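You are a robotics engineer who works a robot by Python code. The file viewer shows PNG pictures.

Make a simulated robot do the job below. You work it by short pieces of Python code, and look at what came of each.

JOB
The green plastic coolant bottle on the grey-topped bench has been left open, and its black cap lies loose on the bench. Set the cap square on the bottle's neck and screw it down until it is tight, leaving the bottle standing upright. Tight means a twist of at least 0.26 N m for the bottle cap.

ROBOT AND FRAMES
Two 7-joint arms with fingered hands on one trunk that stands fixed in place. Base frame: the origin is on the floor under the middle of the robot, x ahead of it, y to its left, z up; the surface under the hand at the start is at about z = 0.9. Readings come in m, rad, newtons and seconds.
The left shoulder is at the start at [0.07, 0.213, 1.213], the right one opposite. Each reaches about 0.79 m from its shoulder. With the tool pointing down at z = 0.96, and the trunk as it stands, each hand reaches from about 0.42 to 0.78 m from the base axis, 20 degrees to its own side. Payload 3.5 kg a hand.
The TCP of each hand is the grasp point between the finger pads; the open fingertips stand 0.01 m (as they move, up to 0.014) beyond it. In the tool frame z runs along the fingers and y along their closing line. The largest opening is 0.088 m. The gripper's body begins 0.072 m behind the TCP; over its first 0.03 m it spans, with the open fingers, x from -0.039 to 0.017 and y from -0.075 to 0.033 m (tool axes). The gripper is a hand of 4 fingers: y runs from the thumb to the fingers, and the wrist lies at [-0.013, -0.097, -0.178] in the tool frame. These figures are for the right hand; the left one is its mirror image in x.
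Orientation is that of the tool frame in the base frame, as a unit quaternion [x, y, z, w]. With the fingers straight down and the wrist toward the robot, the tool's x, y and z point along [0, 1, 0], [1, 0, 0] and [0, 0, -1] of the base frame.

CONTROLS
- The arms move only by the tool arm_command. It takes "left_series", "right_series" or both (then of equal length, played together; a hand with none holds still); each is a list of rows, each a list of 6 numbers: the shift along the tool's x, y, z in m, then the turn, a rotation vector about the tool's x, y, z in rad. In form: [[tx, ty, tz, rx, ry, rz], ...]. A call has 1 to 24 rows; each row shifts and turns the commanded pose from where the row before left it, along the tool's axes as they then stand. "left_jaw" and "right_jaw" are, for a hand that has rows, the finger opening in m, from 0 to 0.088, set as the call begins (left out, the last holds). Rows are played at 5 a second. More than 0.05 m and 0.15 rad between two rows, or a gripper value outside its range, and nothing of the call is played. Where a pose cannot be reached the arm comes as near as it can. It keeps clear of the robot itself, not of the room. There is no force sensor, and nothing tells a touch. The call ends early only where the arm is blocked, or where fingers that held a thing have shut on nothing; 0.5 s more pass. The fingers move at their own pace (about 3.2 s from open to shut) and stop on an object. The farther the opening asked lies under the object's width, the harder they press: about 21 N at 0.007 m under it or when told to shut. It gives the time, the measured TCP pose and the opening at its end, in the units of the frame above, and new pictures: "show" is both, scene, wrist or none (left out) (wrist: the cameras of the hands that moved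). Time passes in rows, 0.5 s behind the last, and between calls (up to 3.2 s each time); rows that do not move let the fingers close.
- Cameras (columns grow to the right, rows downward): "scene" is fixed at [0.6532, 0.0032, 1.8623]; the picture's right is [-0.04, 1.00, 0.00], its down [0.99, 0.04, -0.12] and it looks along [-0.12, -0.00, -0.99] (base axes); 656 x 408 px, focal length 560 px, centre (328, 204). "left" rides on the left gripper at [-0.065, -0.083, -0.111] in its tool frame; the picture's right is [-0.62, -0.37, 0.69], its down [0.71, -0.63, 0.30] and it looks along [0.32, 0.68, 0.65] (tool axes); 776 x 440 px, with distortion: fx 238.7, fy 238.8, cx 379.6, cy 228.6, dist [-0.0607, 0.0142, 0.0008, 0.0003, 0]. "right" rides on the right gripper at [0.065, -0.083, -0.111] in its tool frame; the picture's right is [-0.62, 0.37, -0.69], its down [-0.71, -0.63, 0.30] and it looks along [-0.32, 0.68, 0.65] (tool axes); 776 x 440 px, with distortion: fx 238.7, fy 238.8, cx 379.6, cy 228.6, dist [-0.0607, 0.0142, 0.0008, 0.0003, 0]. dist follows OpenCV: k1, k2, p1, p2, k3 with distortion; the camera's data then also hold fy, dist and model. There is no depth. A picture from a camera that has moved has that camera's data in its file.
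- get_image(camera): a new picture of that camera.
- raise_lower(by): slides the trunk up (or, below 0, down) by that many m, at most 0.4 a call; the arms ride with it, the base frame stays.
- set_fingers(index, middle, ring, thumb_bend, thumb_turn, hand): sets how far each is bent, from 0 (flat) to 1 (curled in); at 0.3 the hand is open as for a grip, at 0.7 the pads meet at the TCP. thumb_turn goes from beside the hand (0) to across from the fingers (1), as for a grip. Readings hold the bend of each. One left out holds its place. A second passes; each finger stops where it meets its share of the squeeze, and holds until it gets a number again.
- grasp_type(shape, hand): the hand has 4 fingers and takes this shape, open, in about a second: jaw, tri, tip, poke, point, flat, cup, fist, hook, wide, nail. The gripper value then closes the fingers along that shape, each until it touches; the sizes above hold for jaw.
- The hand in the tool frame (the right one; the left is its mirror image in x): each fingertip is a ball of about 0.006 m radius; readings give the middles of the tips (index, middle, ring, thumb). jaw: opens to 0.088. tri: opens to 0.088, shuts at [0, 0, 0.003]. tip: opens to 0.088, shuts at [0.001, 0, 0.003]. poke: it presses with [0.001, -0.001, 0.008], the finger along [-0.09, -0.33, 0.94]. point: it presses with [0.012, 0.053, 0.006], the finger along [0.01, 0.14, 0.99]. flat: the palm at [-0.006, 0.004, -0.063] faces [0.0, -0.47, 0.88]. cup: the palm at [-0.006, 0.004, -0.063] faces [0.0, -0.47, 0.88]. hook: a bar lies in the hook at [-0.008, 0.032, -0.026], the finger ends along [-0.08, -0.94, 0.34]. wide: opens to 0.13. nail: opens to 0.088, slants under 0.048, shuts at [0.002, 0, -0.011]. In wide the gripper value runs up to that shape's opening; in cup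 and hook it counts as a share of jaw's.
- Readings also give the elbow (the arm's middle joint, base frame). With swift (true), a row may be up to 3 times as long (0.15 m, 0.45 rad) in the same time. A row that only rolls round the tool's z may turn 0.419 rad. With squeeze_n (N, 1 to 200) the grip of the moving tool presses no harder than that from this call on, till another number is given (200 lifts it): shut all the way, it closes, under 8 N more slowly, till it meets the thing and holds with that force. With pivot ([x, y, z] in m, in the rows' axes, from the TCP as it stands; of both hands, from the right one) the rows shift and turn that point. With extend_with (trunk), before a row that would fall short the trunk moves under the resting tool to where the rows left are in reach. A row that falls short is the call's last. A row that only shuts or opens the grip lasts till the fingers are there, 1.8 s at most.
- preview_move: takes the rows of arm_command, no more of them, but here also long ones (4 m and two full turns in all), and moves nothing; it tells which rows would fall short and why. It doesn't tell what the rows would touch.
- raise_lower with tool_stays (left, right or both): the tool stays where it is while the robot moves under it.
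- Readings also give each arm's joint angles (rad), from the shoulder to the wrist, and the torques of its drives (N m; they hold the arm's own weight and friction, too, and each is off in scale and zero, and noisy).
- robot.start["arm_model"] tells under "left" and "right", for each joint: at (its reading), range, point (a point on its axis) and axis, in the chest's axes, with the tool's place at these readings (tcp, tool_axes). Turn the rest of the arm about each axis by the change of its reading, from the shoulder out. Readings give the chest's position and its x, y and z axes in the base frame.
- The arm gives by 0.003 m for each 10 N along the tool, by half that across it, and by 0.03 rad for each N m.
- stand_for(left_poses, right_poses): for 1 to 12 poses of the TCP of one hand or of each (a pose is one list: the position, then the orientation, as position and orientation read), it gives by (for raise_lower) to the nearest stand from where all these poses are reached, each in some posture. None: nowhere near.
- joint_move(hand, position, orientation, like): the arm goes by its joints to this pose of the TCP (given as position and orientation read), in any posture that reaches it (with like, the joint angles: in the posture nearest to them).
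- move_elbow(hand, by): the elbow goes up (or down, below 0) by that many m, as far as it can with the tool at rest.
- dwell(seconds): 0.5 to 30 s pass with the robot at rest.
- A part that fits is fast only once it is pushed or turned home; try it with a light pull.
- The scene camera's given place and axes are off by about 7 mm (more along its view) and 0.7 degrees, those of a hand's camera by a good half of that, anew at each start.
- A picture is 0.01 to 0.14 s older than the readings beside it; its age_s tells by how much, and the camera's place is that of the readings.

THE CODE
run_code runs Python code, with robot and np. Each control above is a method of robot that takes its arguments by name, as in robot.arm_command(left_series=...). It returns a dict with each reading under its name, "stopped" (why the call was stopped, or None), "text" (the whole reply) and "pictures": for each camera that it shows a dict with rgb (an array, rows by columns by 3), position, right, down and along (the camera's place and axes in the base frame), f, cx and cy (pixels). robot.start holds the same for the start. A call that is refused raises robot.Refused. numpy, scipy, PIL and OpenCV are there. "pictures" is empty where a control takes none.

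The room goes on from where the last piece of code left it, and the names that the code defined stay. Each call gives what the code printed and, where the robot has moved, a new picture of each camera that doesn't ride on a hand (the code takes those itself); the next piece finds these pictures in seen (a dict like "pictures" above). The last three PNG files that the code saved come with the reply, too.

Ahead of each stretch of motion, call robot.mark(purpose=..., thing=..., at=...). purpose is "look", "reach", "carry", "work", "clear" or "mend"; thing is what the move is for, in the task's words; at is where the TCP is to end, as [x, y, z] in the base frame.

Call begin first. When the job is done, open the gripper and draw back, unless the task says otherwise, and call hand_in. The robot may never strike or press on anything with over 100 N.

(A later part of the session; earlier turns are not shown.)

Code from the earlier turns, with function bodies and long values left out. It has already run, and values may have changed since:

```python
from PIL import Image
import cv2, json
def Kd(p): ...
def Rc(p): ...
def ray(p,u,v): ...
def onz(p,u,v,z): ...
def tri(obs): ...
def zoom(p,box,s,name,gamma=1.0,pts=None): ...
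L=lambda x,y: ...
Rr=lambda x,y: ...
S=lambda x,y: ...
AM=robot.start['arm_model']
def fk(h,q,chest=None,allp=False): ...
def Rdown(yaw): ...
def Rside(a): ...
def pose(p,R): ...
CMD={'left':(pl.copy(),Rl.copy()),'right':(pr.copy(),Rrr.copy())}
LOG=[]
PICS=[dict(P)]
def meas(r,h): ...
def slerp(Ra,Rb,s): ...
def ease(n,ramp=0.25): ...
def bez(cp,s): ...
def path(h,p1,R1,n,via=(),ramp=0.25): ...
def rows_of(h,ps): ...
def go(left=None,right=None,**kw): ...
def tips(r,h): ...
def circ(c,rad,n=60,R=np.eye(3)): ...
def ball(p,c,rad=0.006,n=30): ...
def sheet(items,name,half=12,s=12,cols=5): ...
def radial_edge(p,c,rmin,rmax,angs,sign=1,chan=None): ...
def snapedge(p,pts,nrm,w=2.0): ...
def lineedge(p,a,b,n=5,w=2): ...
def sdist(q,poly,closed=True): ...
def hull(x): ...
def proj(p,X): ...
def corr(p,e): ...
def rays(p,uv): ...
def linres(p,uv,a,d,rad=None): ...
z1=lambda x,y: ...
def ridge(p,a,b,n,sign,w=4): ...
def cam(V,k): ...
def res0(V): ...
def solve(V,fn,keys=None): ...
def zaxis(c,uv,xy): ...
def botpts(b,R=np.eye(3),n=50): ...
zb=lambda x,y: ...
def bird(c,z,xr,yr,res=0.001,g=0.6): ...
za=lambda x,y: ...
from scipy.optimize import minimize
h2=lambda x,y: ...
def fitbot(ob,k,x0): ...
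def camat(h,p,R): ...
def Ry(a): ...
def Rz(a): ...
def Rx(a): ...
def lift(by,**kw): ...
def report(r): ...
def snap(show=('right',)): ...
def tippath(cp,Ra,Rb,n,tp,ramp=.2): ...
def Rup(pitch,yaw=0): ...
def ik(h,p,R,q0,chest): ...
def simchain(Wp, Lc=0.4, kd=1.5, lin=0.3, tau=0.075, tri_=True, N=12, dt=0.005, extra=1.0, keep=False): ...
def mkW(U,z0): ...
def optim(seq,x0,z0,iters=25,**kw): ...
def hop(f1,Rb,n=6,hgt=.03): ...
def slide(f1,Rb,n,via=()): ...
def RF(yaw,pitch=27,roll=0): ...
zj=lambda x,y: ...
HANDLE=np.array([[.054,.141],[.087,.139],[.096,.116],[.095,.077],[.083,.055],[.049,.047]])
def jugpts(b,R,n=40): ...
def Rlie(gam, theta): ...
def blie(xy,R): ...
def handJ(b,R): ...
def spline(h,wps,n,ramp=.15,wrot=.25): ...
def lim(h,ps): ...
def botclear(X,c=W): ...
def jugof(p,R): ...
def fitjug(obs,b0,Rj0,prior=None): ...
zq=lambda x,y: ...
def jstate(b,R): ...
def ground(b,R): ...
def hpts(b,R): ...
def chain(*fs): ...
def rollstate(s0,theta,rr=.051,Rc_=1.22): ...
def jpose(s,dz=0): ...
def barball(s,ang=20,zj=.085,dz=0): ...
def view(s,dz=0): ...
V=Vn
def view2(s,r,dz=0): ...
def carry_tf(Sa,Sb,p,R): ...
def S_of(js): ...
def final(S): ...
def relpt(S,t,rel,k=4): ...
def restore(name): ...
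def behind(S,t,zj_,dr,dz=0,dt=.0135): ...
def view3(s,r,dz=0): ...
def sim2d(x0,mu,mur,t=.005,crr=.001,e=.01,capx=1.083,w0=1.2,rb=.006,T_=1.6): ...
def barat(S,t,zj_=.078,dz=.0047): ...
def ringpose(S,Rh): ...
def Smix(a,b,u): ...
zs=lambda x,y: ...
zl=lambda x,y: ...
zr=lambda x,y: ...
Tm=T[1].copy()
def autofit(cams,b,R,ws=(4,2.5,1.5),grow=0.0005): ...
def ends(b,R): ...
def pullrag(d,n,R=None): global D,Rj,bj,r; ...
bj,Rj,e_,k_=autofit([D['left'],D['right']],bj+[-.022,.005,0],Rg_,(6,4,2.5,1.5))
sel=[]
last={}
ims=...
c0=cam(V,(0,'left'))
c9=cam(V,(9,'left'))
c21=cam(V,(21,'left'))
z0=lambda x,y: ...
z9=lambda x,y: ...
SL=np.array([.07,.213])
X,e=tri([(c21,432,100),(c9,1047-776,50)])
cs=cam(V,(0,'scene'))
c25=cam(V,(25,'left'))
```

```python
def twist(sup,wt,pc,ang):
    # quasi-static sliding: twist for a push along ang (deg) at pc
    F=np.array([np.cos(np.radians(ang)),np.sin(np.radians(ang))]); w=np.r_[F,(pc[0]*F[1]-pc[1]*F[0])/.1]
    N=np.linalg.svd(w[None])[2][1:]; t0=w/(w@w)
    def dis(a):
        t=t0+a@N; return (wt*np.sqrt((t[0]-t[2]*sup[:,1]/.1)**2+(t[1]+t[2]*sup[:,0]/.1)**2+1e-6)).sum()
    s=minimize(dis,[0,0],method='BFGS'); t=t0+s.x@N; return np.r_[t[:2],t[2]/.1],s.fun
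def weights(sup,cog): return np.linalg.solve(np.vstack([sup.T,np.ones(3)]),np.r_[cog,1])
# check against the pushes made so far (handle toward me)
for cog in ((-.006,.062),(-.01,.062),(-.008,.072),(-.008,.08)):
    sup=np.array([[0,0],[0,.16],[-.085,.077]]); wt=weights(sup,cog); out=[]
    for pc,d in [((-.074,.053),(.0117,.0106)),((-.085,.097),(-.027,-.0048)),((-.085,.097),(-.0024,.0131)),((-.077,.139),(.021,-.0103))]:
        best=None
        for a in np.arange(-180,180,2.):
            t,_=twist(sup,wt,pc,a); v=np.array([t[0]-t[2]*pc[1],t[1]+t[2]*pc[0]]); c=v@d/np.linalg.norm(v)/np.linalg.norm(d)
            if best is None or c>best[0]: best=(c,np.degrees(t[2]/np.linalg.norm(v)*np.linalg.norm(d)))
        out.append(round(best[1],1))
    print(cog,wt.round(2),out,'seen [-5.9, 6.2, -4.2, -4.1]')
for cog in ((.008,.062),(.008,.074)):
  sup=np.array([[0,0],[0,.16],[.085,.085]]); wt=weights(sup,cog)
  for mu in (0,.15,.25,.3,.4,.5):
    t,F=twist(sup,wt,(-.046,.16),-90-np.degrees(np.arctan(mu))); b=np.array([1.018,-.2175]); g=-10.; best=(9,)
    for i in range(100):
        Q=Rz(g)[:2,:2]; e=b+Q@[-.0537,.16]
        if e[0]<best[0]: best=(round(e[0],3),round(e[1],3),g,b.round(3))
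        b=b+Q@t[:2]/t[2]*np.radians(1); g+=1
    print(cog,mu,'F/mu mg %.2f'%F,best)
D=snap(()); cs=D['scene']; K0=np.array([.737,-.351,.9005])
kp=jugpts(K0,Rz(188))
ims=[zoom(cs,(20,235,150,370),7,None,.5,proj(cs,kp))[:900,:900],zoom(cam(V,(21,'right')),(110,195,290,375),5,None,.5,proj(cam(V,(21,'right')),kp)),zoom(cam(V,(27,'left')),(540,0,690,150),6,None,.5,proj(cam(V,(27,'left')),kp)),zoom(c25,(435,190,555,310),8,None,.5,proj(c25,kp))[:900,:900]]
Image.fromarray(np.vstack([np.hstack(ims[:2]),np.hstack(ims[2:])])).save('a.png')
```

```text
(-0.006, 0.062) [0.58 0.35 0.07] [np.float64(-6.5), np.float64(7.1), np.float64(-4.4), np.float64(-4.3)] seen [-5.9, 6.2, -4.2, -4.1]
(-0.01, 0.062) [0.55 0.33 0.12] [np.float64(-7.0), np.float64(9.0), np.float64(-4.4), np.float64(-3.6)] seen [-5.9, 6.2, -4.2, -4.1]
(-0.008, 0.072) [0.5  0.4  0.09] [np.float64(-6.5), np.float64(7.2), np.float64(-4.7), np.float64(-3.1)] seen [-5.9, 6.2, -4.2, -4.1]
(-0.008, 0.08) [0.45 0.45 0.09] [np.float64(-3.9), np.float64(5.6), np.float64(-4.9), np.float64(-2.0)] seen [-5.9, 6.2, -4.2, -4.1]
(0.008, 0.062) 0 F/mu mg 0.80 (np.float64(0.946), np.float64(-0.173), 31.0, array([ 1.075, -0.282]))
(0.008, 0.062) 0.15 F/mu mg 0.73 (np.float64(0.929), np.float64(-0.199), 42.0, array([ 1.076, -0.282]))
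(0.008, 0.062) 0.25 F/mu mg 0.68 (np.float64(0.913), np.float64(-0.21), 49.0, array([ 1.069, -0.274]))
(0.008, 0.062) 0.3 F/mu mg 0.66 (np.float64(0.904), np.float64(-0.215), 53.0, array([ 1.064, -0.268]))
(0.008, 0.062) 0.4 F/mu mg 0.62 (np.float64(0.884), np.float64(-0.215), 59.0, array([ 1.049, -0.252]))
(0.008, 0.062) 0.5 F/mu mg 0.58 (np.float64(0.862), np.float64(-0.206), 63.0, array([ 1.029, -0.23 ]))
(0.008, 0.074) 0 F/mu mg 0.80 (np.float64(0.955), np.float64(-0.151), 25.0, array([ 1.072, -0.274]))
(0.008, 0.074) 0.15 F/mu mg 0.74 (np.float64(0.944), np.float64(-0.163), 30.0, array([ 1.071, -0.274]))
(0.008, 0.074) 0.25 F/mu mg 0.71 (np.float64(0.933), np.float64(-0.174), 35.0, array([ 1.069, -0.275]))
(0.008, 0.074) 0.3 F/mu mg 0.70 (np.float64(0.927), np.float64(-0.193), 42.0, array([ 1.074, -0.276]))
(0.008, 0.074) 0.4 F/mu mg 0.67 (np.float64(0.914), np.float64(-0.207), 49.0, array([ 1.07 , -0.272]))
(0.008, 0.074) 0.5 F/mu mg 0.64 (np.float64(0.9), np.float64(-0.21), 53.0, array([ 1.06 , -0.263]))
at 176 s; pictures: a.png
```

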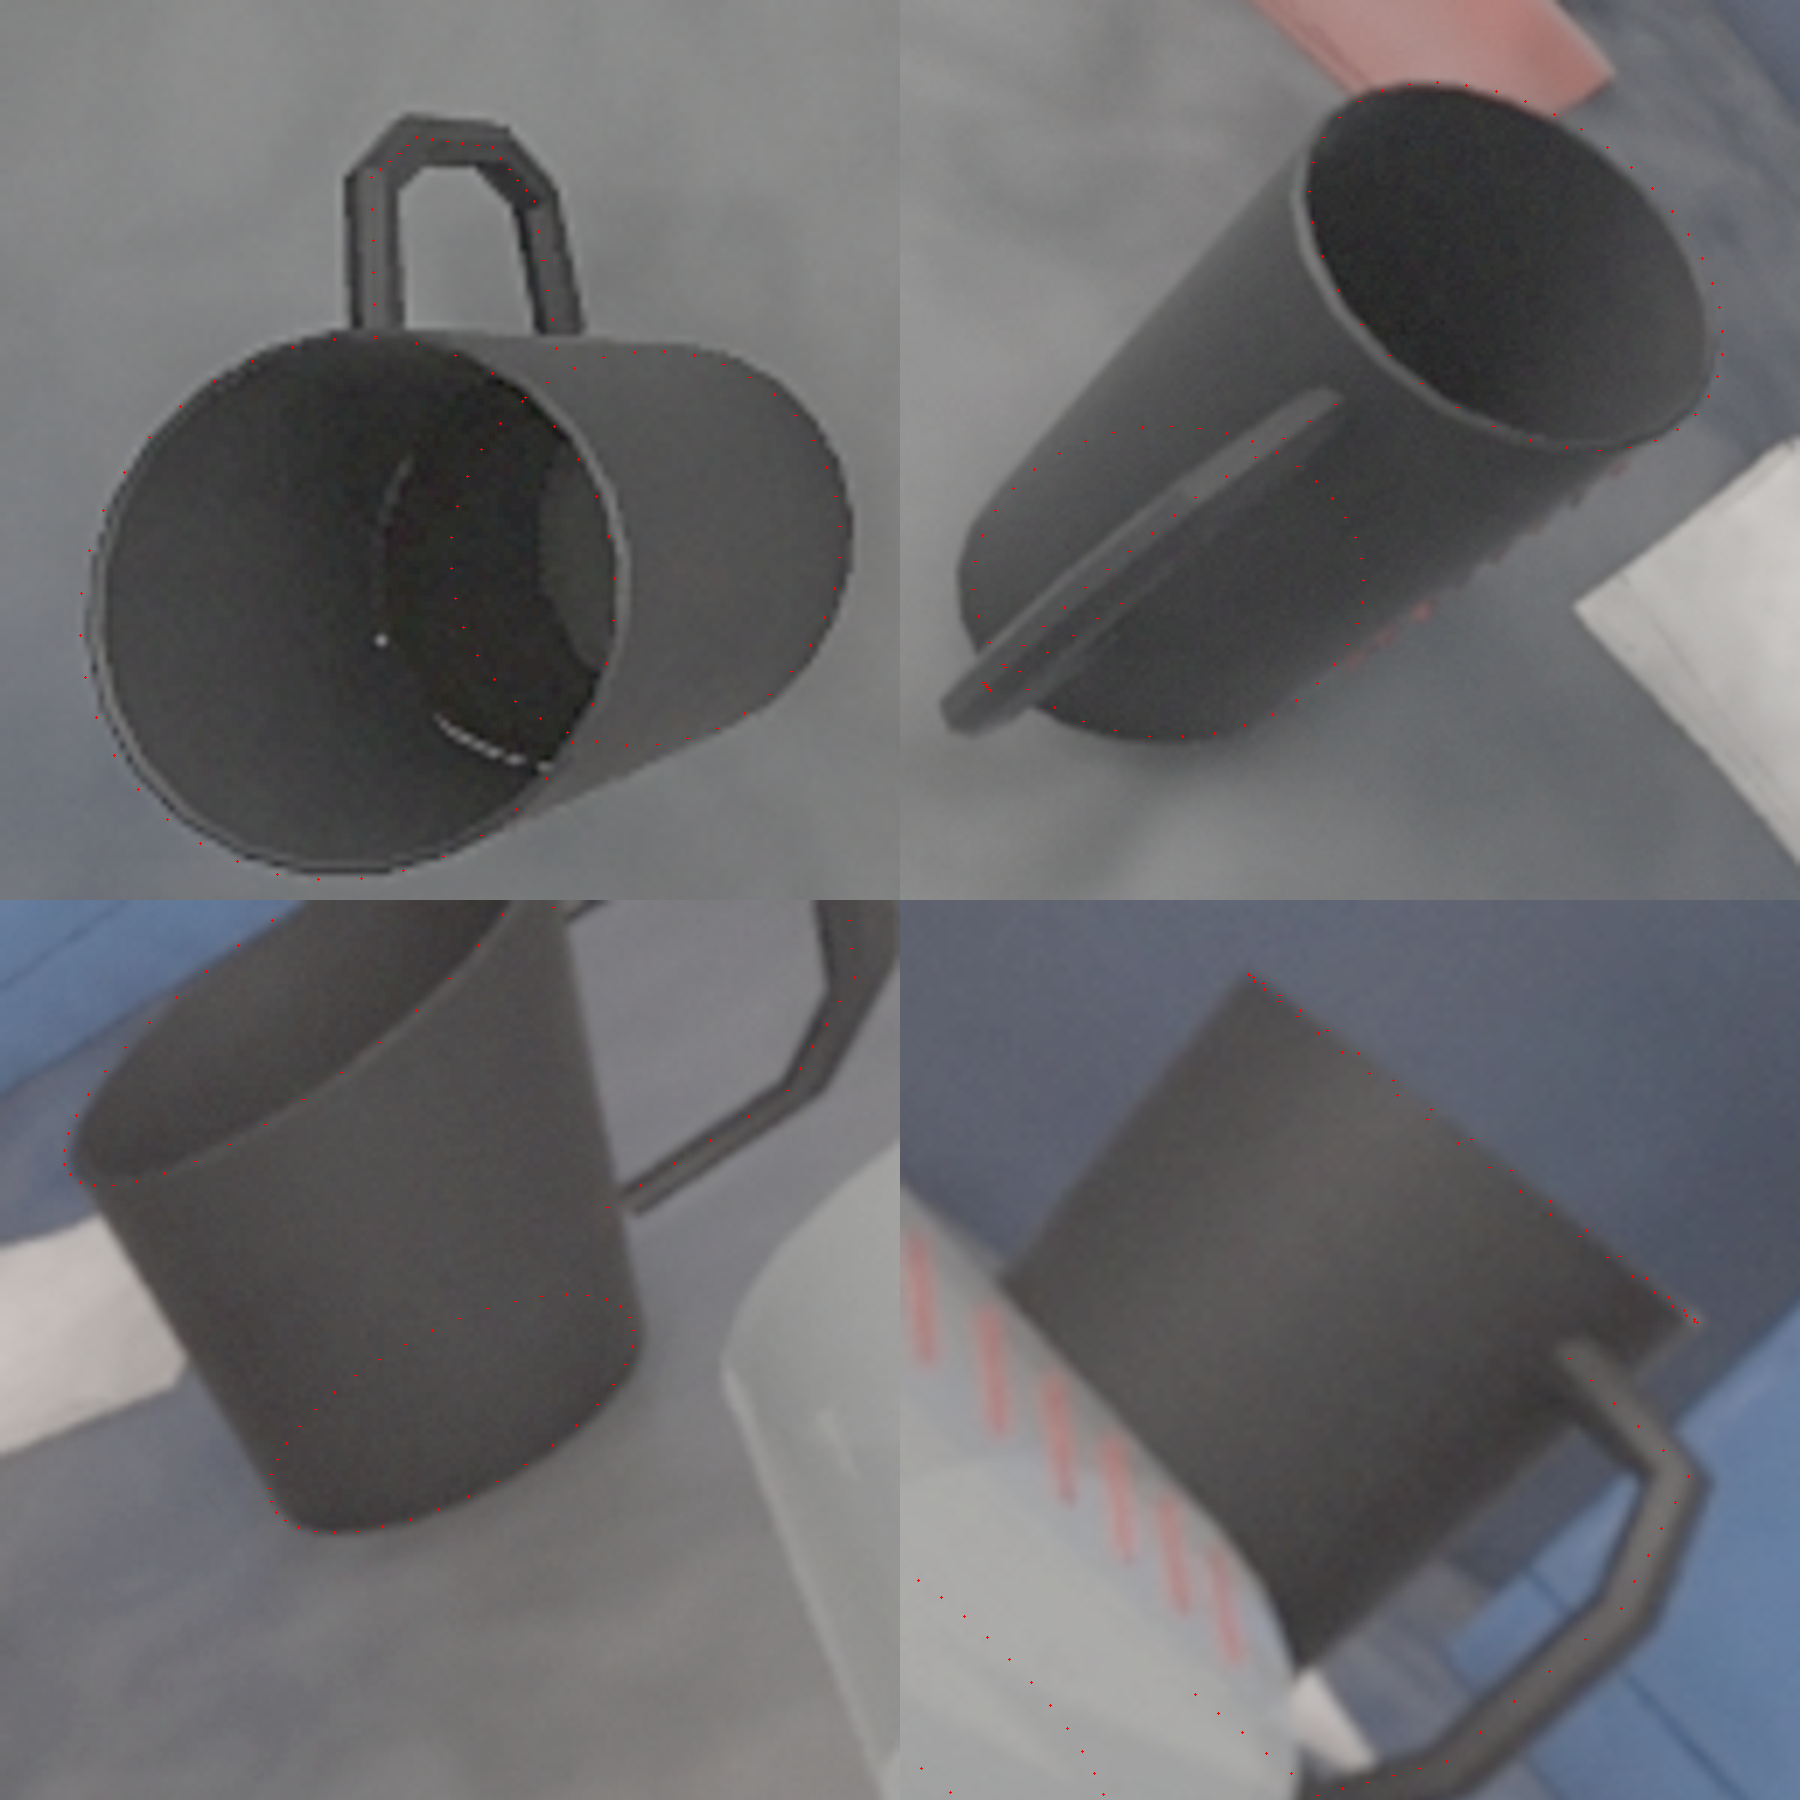

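```python
D=snap('both') if False else None
import inspect
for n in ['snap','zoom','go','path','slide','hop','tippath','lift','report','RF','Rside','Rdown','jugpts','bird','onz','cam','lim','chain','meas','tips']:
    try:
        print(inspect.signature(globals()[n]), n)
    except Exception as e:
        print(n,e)
print(CMD)
```

```text
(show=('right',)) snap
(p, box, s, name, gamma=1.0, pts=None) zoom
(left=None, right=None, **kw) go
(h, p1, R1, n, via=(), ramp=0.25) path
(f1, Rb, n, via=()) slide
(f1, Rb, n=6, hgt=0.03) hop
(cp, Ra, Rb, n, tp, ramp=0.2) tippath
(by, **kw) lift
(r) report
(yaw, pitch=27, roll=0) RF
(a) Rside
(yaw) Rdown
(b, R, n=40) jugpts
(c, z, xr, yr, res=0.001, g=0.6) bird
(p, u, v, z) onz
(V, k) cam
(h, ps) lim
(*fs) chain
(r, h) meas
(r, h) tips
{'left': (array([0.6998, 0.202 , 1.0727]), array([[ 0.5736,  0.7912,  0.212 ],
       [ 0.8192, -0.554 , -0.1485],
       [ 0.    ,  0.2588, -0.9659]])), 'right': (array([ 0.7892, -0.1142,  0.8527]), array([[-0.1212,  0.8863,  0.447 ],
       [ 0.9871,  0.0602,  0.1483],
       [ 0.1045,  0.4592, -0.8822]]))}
at 176 s; pictures: none, as the robot has not moved
```

```python
D=snap(())
print(D.keys())
from PIL import Image
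Image.fromarray(D['scene']['rgb']).resize((1312,816),Image.LANCZOS).save('s.png')
Image.fromarray(D['left']['rgb']).resize((1552,880),Image.LANCZOS).save('l.png')
Image.fromarray(D['right']['rgb']).resize((1552,880),Image.LANCZOS).save('r.png')
```

```text
dict_keys(['scene', 'left', 'right'])
at 176 s; pictures: s.png, l.png, r.png
```

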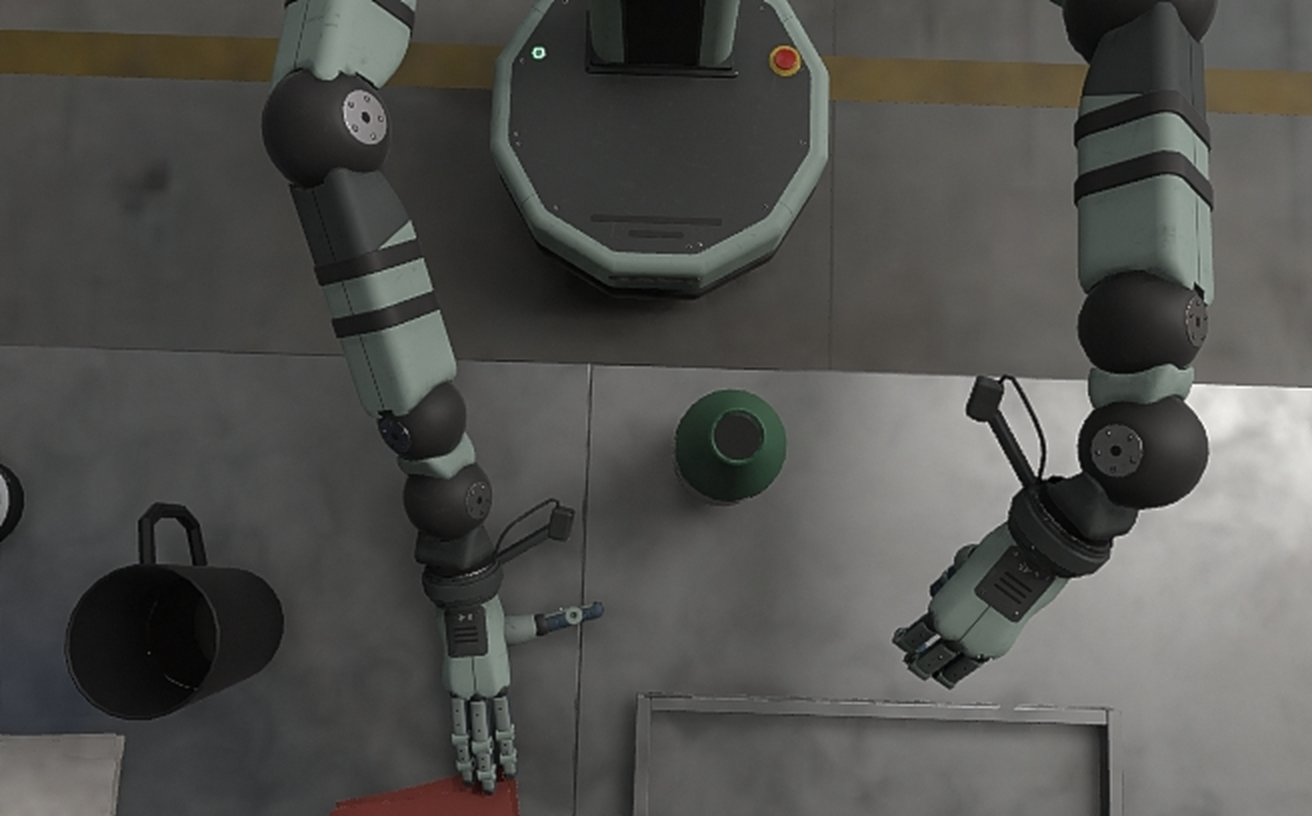

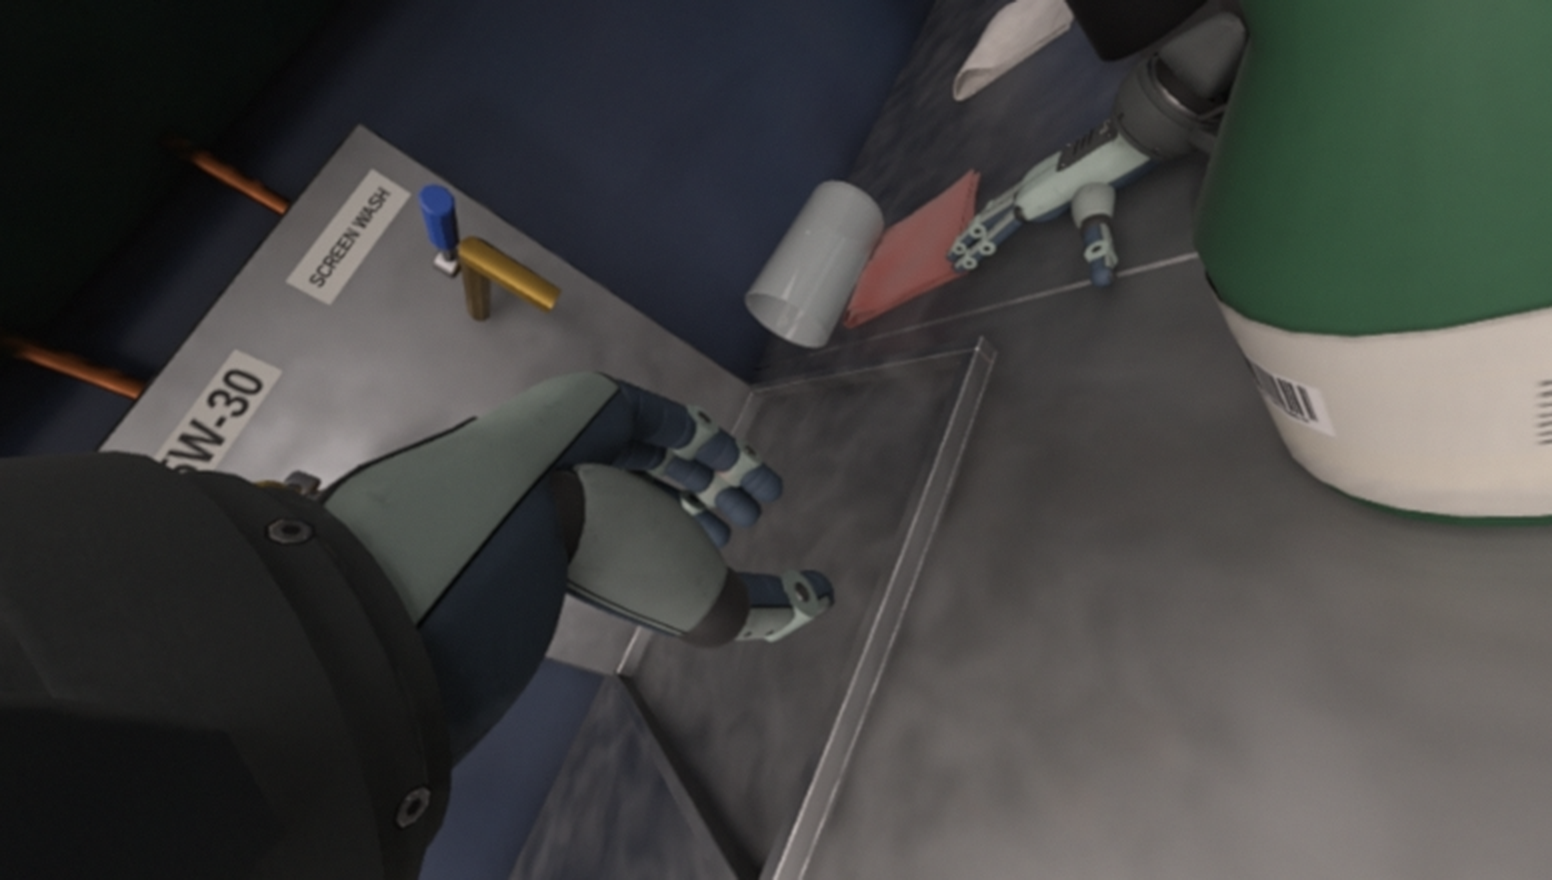

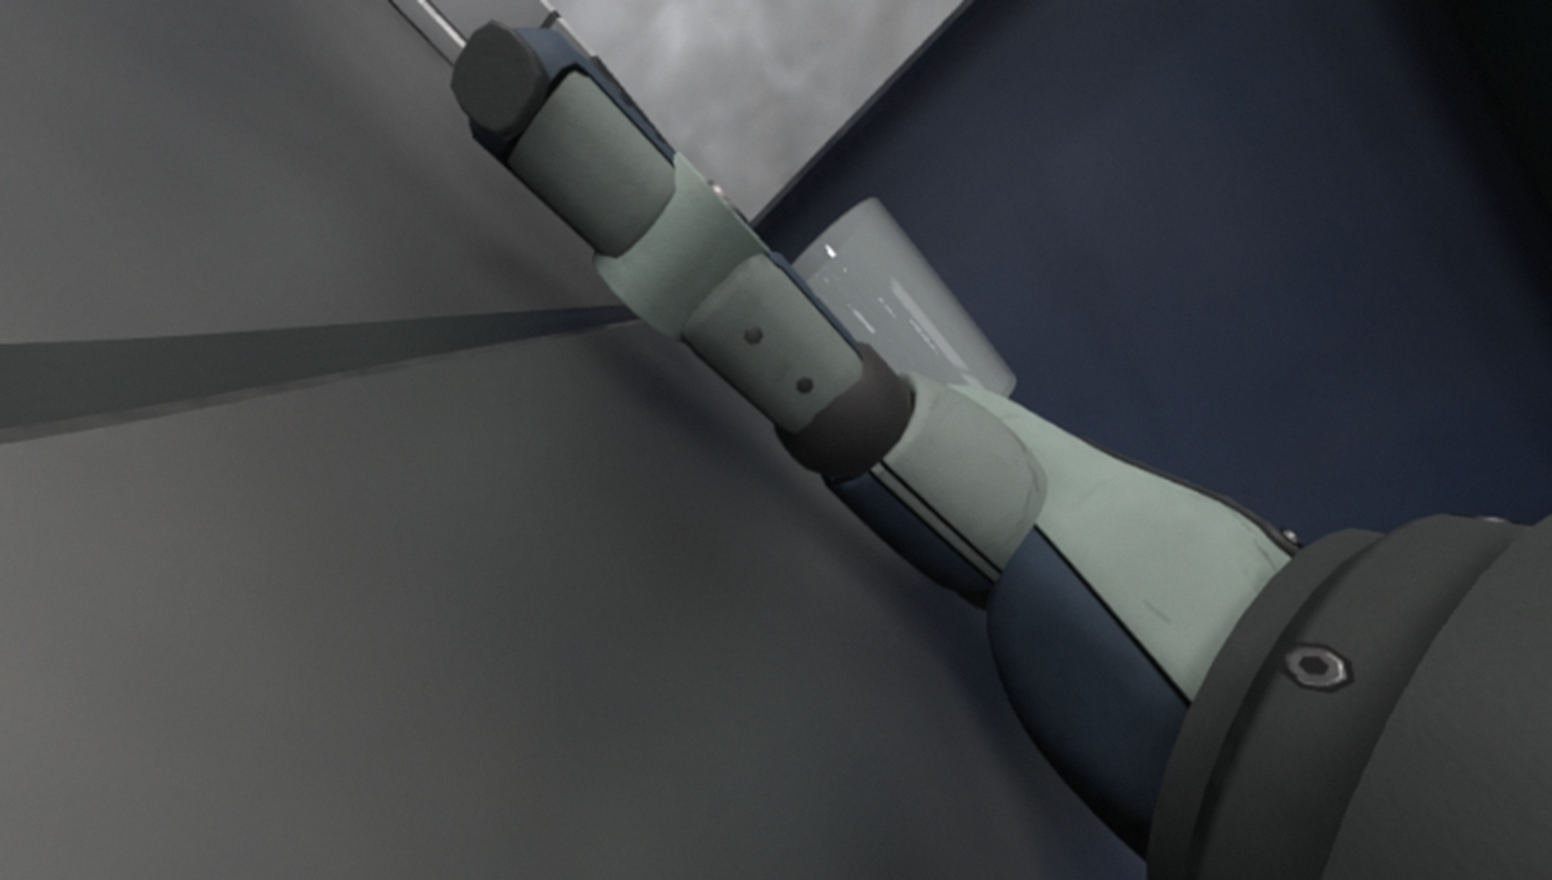

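```python
N=len(PICS); print(N)
ims=[]
b_,R_=bj.copy(),Rj.copy()
for k in range(N-1,N-9,-1):
    cl=cam(V,(k,'left')); cr=cam(V,(k,'right'))
    try:
        b_,R_,e_,n_=autofit([cl,cr],b_,R_)
        print(k,ends(b_,R_),round(e_,2),n_,cl['position'].round(3),cr['position'].round(3))
    except Exception as ex: print(k,ex)
    im=zoom(cl,(360,70,510,190),4,None,0.6); cv2.putText(im,str(k),(10,30),0,1,(255,255,0),2); ims.append(im)
Image.fromarray(np.vstack([np.hstack(ims[0:3]),np.hstack(ims[3:6])])).save('a.png')
```

```text
71
70 ('base', array([ 1.0179, -0.2174,  0.9527]), 'mouth', array([ 1.0454, -0.0598,  0.9543]), 'gam -9.9 tilt 0.6', array([5.2, 0.1])) 0.26 [98, 60] [0.566 0.214 1.158] [ 0.662 -0.065  0.92 ]
69 ('base', array([ 1.0179, -0.2174,  0.9525]), 'mouth', array([ 1.0453, -0.0598,  0.9543]), 'gam -9.9 tilt 0.6', array([5. , 0.1])) 0.21 [98, 59] [0.566 0.214 1.158] [ 0.662 -0.065  0.92 ]
68 ('base', array([ 1.0179, -0.2175,  0.9526]), 'mouth', array([ 1.0455, -0.0599,  0.9543]), 'gam -9.9 tilt 0.6', array([5.1, 0.2])) 0.24 [98, 60] [0.566 0.214 1.158] [ 0.662 -0.065  0.92 ]
67 ('base', array([ 1.0226, -0.2157,  0.962 ]), 'mouth', array([ 1.0487, -0.058 ,  0.9536]), 'gam -9.4 tilt -3.0', array([14.6, -0.5])) 0.24 [111, 63] [0.566 0.214 1.158] [ 0.687 -0.069  0.92 ]
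66 ('base', array([ 1.0288, -0.2198,  0.9604]), 'mouth', array([ 1.049 , -0.0611,  0.9585]), 'gam -7.2 tilt -0.7', array([12.9,  4.3])) 0.21 [118, 63] [0.566 0.214 1.158] [ 0.697 -0.072  0.926]
65 ('base', array([ 1.03  , -0.2199,  0.9604]), 'mouth', array([ 1.0538, -0.0617,  0.9586]), 'gam -8.6 tilt -0.7', array([12.9,  4.4])) 0.39 [117, 61] [0.567 0.214 1.158] [ 0.676 -0.065  0.927]
64 ('base', array([ 1.0298, -0.2198,  0.9617]), 'mouth', array([ 1.0486, -0.0609,  0.9597]), 'gam -6.7 tilt -0.7', array([14.2,  5.5])) 0.19 [117, 61] [0.567 0.214 1.158] [ 0.698 -0.071  0.93 ]
63 ('base', array([ 1.0301, -0.2199,  0.9623]), 'mouth', array([ 1.0417, -0.0603,  0.9622]), 'gam -4.2 tilt -0.1', array([14.8,  8. ])) 0.11 [117, 26] [0.567 0.214 1.158] [ 0.718 -0.102  0.962]
at 176 s; pictures: a.png
```

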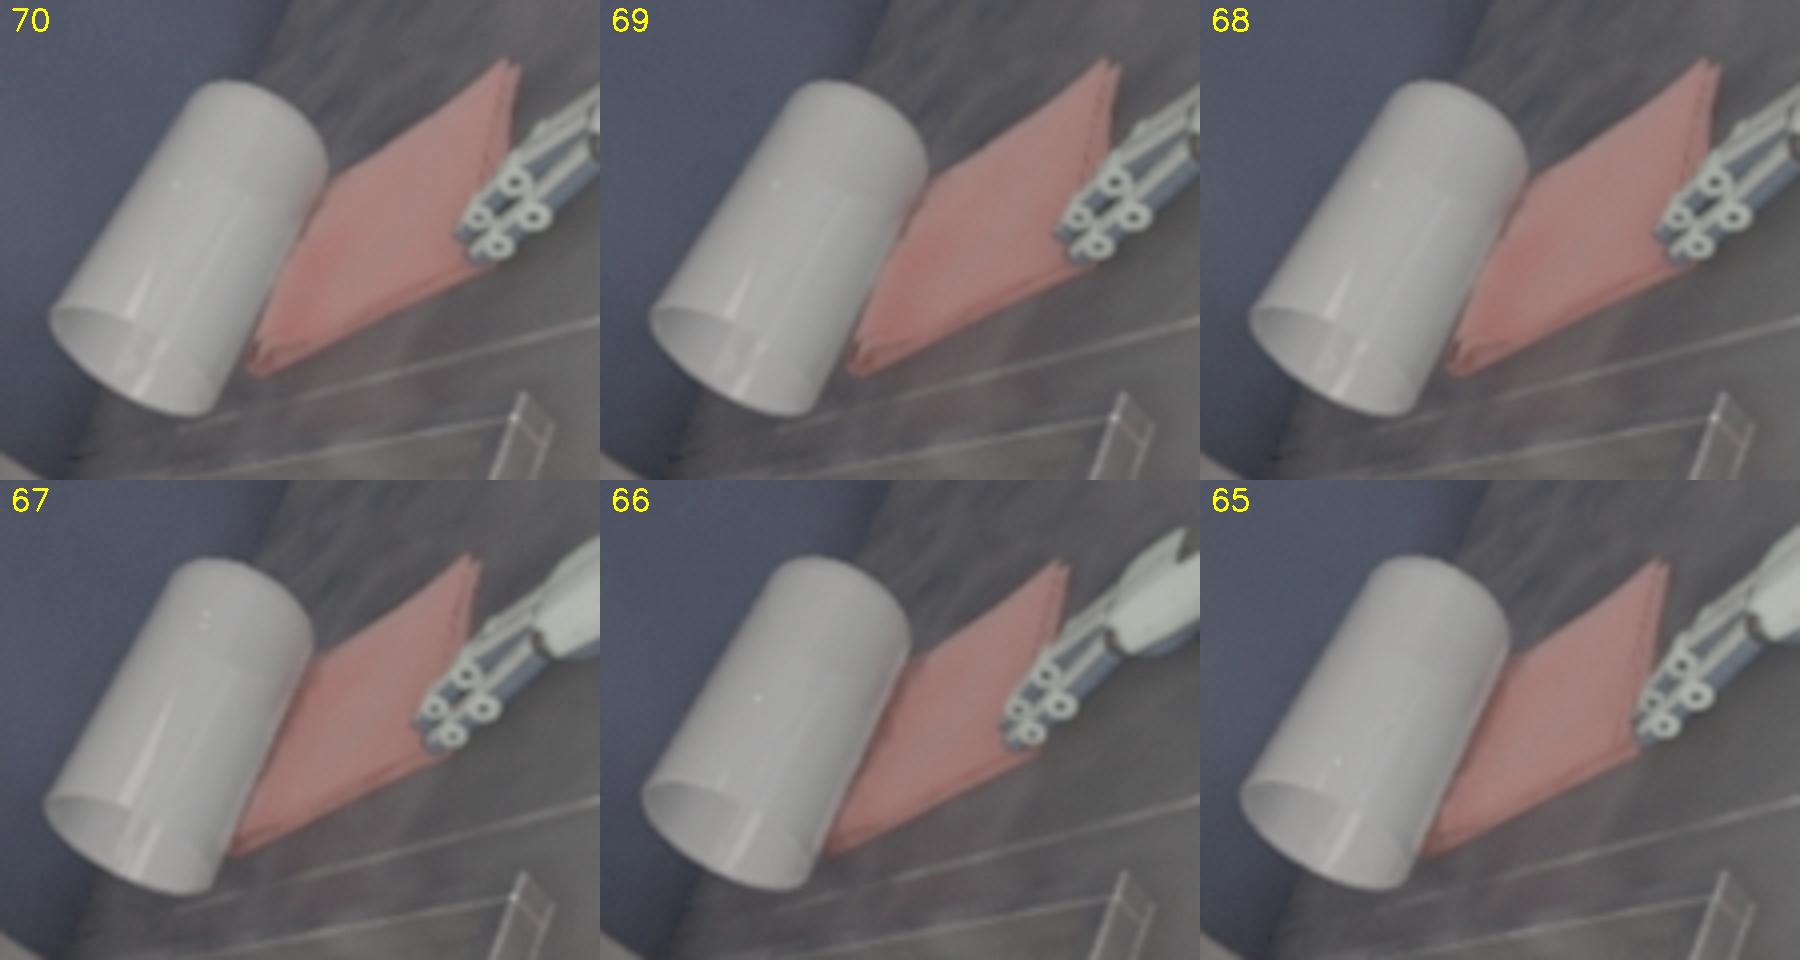

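```python
print(HANDLE)
m=AM['right']
for i in range(7): print(i,m['at'][i],m['range'][i],m['point'][i],m['axis'][i])
print(m['tcp'],m['tool_axes'])
r=LOG[-1]; print(r['text'][:1500])
# largest wrist distance seen in the log
best=[]
for i,l in enumerate(LOG):
    try:
        p,R=meas(l,'right'); w=p+R@np.array([-0.013,-0.097,-0.178]); sh=np.array([0.07,-0.213,l['chest position'][2]])
        best.append((round(np.linalg.norm(w-sh),4),i,l['right_joint angles']))
    except Exception as e: pass
print(sorted(best)[-5:])
```

```text
[[0.054 0.141]
 [0.087 0.139]
 [0.096 0.116]
 [0.095 0.077]
 [0.083 0.055]
 [0.049 0.047]]
0 2.92849 [-1.15192, 2.96706] [0.0668, -0.1454, 0.0003] [0.0, -1.0, 0.0]
1 0.56426 [-0.40143, 2.56563] [0.0668, -0.2129, 0.0003] [0.9779, 0.0, -0.209]
2 0.5332 [-2.56563, 2.56563] [0.0825, -0.2602, 0.0735] [0.1766, -0.5348, 0.8263]
3 1.85546 [0.03491, 2.51327] [0.1449, -0.3583, 0.2467] [-0.4008, 0.7277, 0.5566]
4 0.84334 [-1.46608, 1.46608] [0.3374, -0.245, 0.2371] [-0.422, 0.3926, -0.8172]
5 -0.40527 [-2.00713, 2.00713] [0.3981, -0.2573, 0.1999] [-0.3409, -0.9039, -0.2583]
6 -0.44227 [-3.00197, 3.00197] [0.4314, -0.2573, 0.1561] [0.6057, -0.0011, -0.7957]
[0.4959, -0.2449, 0.0225] [[0.0004, 1.0, -0.001], [1.0, -0.0004, 0.0049], [0.0049, -0.001, -1.0]]
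time_s: 176.1
left_position: [0.6992, 0.2012, 1.071]
left_orientation: [0.879, 0.457, 0.061, 0.12]
left_width: 0.029
left_shape: jaw
left_bend: [0.56, 0.56, 0.57, 0.57, 1.0]
left_fingertips: [[-0.0051, 0.0208, 0.0024], [0.0089, 0.0211, 0.0037], [0.0225, 0.0207, -0.0007], [0.0005, -0.0227, 0.0039]]
left_joint angles: [2.281, 0.394, 0.684, 0.838, 0.298, -0.798, -1.002]
left_joint torques: [14.09, -2.46, 4.1, -4.97, -0.86, 0.3, 0.13]
left_elbow: [0.2959, 0.31, 1.1879]
right_position: [0.79, -0.1124, 0.8596]
right_orientation: [0.652, 0.714, 0.22, 0.129]
right_width: 0.1356
right_shape: fingers
right_bend: [0.06, 0.04, 0.04, 0.05, 0.02]
right_fingertips: [[0.0076, 0.0749, -0.013], [-0.0091, 0.0851, -0.0113], [-0.0262, 0.079, -0.0167], [0.0892, -0.0362, -0.0736]]
right_joint angles: [1.843, 0.147, 0.623, 0.894, 0.159, 0.157, -0.489]
right_joint torques: [12.61, 0.91, 2.3, -1.41, 0.31, -0.75, 0.07]
right_elbow: [0.3581, -0.2398, 1.0783]
right joints allow a turn about the tool's z of: [0.698, -0.698]
trunk travel left (down, up): [-0.587, 0.253]
chest position: [0.0041, -0.0006, 1.0218]
chest axes: [[1.0, 0.0, -0.0033], [0.0, 1.0, -0.0006], [0.0033, 0.0006, 1.0]]
[(np.float64(0.5948), 29, [1.628, -0.061, 0.323, 0.276, 0.061, -0.141, -0.253]), (np.float64(0.5952), 70, [1.649, 0.021, 0.71, 0.244, 0.136, -0.03, -0.7]), (np.float64(0.5953), 26, [1.625, -0.019, 0.367, 0.225, 0.105, -0.209, -0.34]), (np.float64(0.5957), 71, [1.611, -0.01, 0.733, 0.276, 0.195, -0.169, -0.639]), (np.float64(0.5957), 73, [1.623, -0.026, 0.48, 0.291, 0.101, -0.195, -0.387])]
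at 176 s; pictures: none, as the robot has not moved
```

```python
ch=np.array([0.0041,-0.0006,1.1])
for q3 in (0.035,0.1,0.15,0.2,0.25,0.3,0.4):
    for q4 in (0.0,0.8,-0.8):
        p,R,pts=fk('right',[1.57,0,0,q3,q4,0,0],ch,True); w=p+R@np.array([-0.013,-0.097,-0.178])
        print(q3,q4,round(np.linalg.norm(w-pts[1][0]),4),round(np.linalg.norm(pts[5][0]-pts[1][0]),4),round(np.linalg.norm(pts[4][0]-pts[1][0]),4),end=' | ')
    print()
p,R,pts=fk('right',[1.57,0,0,0.25,0,0,0],ch,True)
for a in pts: print(a[0].round(4),a[1].round(3))
print(p,R)
from scipy.optimize import minimize
rg=np.array(m['range'])
for name,tp in (('thumb',[0,-0.007,0.003]),('tip',Tm)):
    f=lambda q:-(lambda p,R:(p+R@np.array(tp))@np.array([np.cos(.175),np.sin(.175),0]))(*fk('right',q,ch))
    s=minimize(f,[1.6,0,0.4,.25,.1,-.1,-.3],bounds=rg); p,R=fk('right',s.x,ch); print(name,s.x.round(2),p+R@np.array(tp),np.degrees(np.arcsin(R[2,1])),-s.fun-np.array([.0709,-.2135,0])@np.array([np.cos(.175),np.sin(.175),0]))
```

```text
0.035 0.0 0.5899 0.59 0.5178 | 0.035 0.8 0.5701 0.5704 0.5178 | 0.035 -0.8 0.5706 0.5705 0.5178 | 
0.1 0.0 0.5911 0.5913 0.5191 | 0.1 0.8 0.5713 0.5717 0.5191 | 0.1 -0.8 0.5719 0.5718 0.5191 | 
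0.15 0.0 0.5916 0.5918 0.5198 | 0.15 0.8 0.5719 0.5723 0.5198 | 0.15 -0.8 0.5725 0.5723 0.5198 | 
0.2 0.0 0.5918 0.5919 0.5201 | 0.2 0.8 0.5721 0.5725 0.5201 | 0.2 -0.8 0.5727 0.5725 0.5201 | 
0.25 0.0 0.5916 0.5917 0.5201 | 0.25 0.8 0.5719 0.5723 0.5201 | 0.25 -0.8 0.5725 0.5724 0.5201 | 
0.3 0.0 0.591 0.5911 0.5198 | 0.3 0.8 0.5714 0.5718 0.5198 | 0.3 -0.8 0.572 0.5719 0.5198 | 
0.4 0.0 0.5887 0.5888 0.5182 | 0.4 0.8 0.5694 0.5697 0.5182 | 0.4 -0.8 0.5699 0.5698 0.5182 | 
[ 0.0709 -0.146   1.1001] [ 0. -1.  0.]
[ 0.0709 -0.2135  1.1001] [-0.001  0.    -1.   ]
[ 0.1595 -0.2134  1.1   ] [ 1.    -0.    -0.001]
[ 0.366  -0.2134  1.071 ] [-0.  1. -0.]
[ 0.588  -0.2135  1.0439] [-0.248 -0.    -0.969]
[ 0.658  -0.2135  1.0261] [-0. -1. -0.]
[ 0.7112 -0.2135  1.0123] [ 0.969 -0.    -0.248]
[ 0.8447 -0.2009  0.9476] [[ 0.0001  0.7812  0.6243]
 [ 1.     -0.0001  0.    ]
 [ 0.      0.6243 -0.7812]]
thumb [ 1.66 -0.13  0.44  0.2   0.    0.29 -0.33] [ 0.8531 -0.0752  1.1001] 62.5946882528279 0.7943202716660983
tip [ 1.66 -0.14  0.42  0.2   0.   -0.06  0.09] [ 0.8948 -0.0678  1.1001] 37.233998221097856 0.8366589669226755
at 176 s; pictures: none, as the robot has not moved
```

```python
Ra_=RF(3,27.5,6); Rb_=RF(0,22,6)
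ps=chain(lambda:hop([0.884,-0.168,0.8965],Ra_,6,0.04),lambda:slide([0.635,-0.180,0.8955],Rb_,12))
print(lim('right',ps))
print(robot.preview_move(right_series=rows_of('right',ps))['text'][:600])
for p,R in ps[::2]: print((p+R@Tm).round(3),'cam',(p+R@np.array([.065,-.083,-.111])).round(3),'thumb',(p+R@np.array([.089,-.036,-.074])).round(3))
```

```text
(np.float64(0.026), np.float64(0.017))
every row is in reach
right fingertips at the last pose, as now bent (base frame): [[0.628, -0.161, 0.899], [0.638, -0.178, 0.9], [0.63, -0.196, 0.901], [0.502, -0.081, 0.922]]
[ 0.857 -0.12   0.903] cam [ 0.658 -0.071  0.927] thumb [ 0.714 -0.039  0.919]
[ 0.87  -0.144  0.938] cam [ 0.673 -0.089  0.962] thumb [ 0.73  -0.059  0.954]
[ 0.884 -0.168  0.904] cam [ 0.689 -0.107  0.928] thumb [ 0.746 -0.079  0.92 ]
[ 0.879 -0.168  0.896] cam [ 0.684 -0.106  0.921] thumb [ 0.741 -0.078  0.912]
[ 0.837 -0.17   0.896] cam [ 0.643 -0.107  0.924] thumb [ 0.7   -0.079  0.914]
[ 0.785 -0.173  0.896] cam [ 0.592 -0.108  0.927] thumb [ 0.65  -0.081  0.916]
[ 0.734 -0.175  0.896] cam [ 0.542 -0.108  0.931] thumb [ 0.6   -0.082  0.919]
[ 0.682 -0.178  0.896] cam [ 0.492 -0.109  0.934] thumb [ 0.549 -0.083  0.921]
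[ 0.64  -0.18   0.896] cam [ 0.451 -0.11   0.937] thumb [ 0.509 -0.084  0.923]
at 176 s; pictures: scene
```

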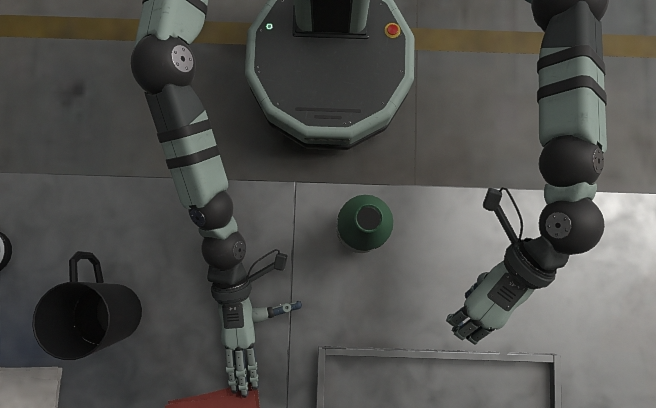

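```python
robot.mark(purpose='mend',thing='red rag, out of the way to the black cap',at=ps[-1][0].tolist())
r=go(right=ps); print(tips(r,'right'))
D=snap(())
bj,Rj,e_,n_=autofit([D['left'],D['right']],bj,Rj); print(ends(bj,Rj),e_,n_)
zoom(D['left'],(330,0,680,230),4,'l.png',0.7,proj(D['left'],jugpts(bj,Rj)))
zoom(D['right'],(0,0,776,440),2,'r.png',0.7)
```

```text
t 180.1 stopped None chest [0.0029, 0.0005, 1.0229]
right [ 0.5637 -0.1641  0.8642] err mm [-0.8  3.   4.9] rot [ 0.0011 -0.0357  0.0028] w 0.1365 bend [0.04, 0.04, 0.03, 0.05, 0.02]
   tips [[0.008, 0.0759, -0.0151], [-0.0091, 0.0852, -0.0128], [-0.0249, 0.079, -0.0167], [0.0892, -0.0362, -0.0736]]
   q [2.358, 0.525, 0.56, 2.131, 0.49, 0.73, -0.204] tau [6.75, -0.85, 1.66, 0.35, 0.53, -1.55, 0.06]
[[ 0.6268 -0.1604  0.9095]
 [ 0.6364 -0.1776  0.9094]
 [ 0.6292 -0.1934  0.9088]
 [ 0.5001 -0.0813  0.9258]]
('base', array([ 1.0153, -0.2187,  0.9498]), 'mouth', array([ 1.0436, -0.0613,  0.9525]), 'gam -10.2 tilt 1.0', array([ 2.3, -1.7])) 0.2976581623330631 [120, 81]
at 180 s; pictures: scene, l.png, r.png
```

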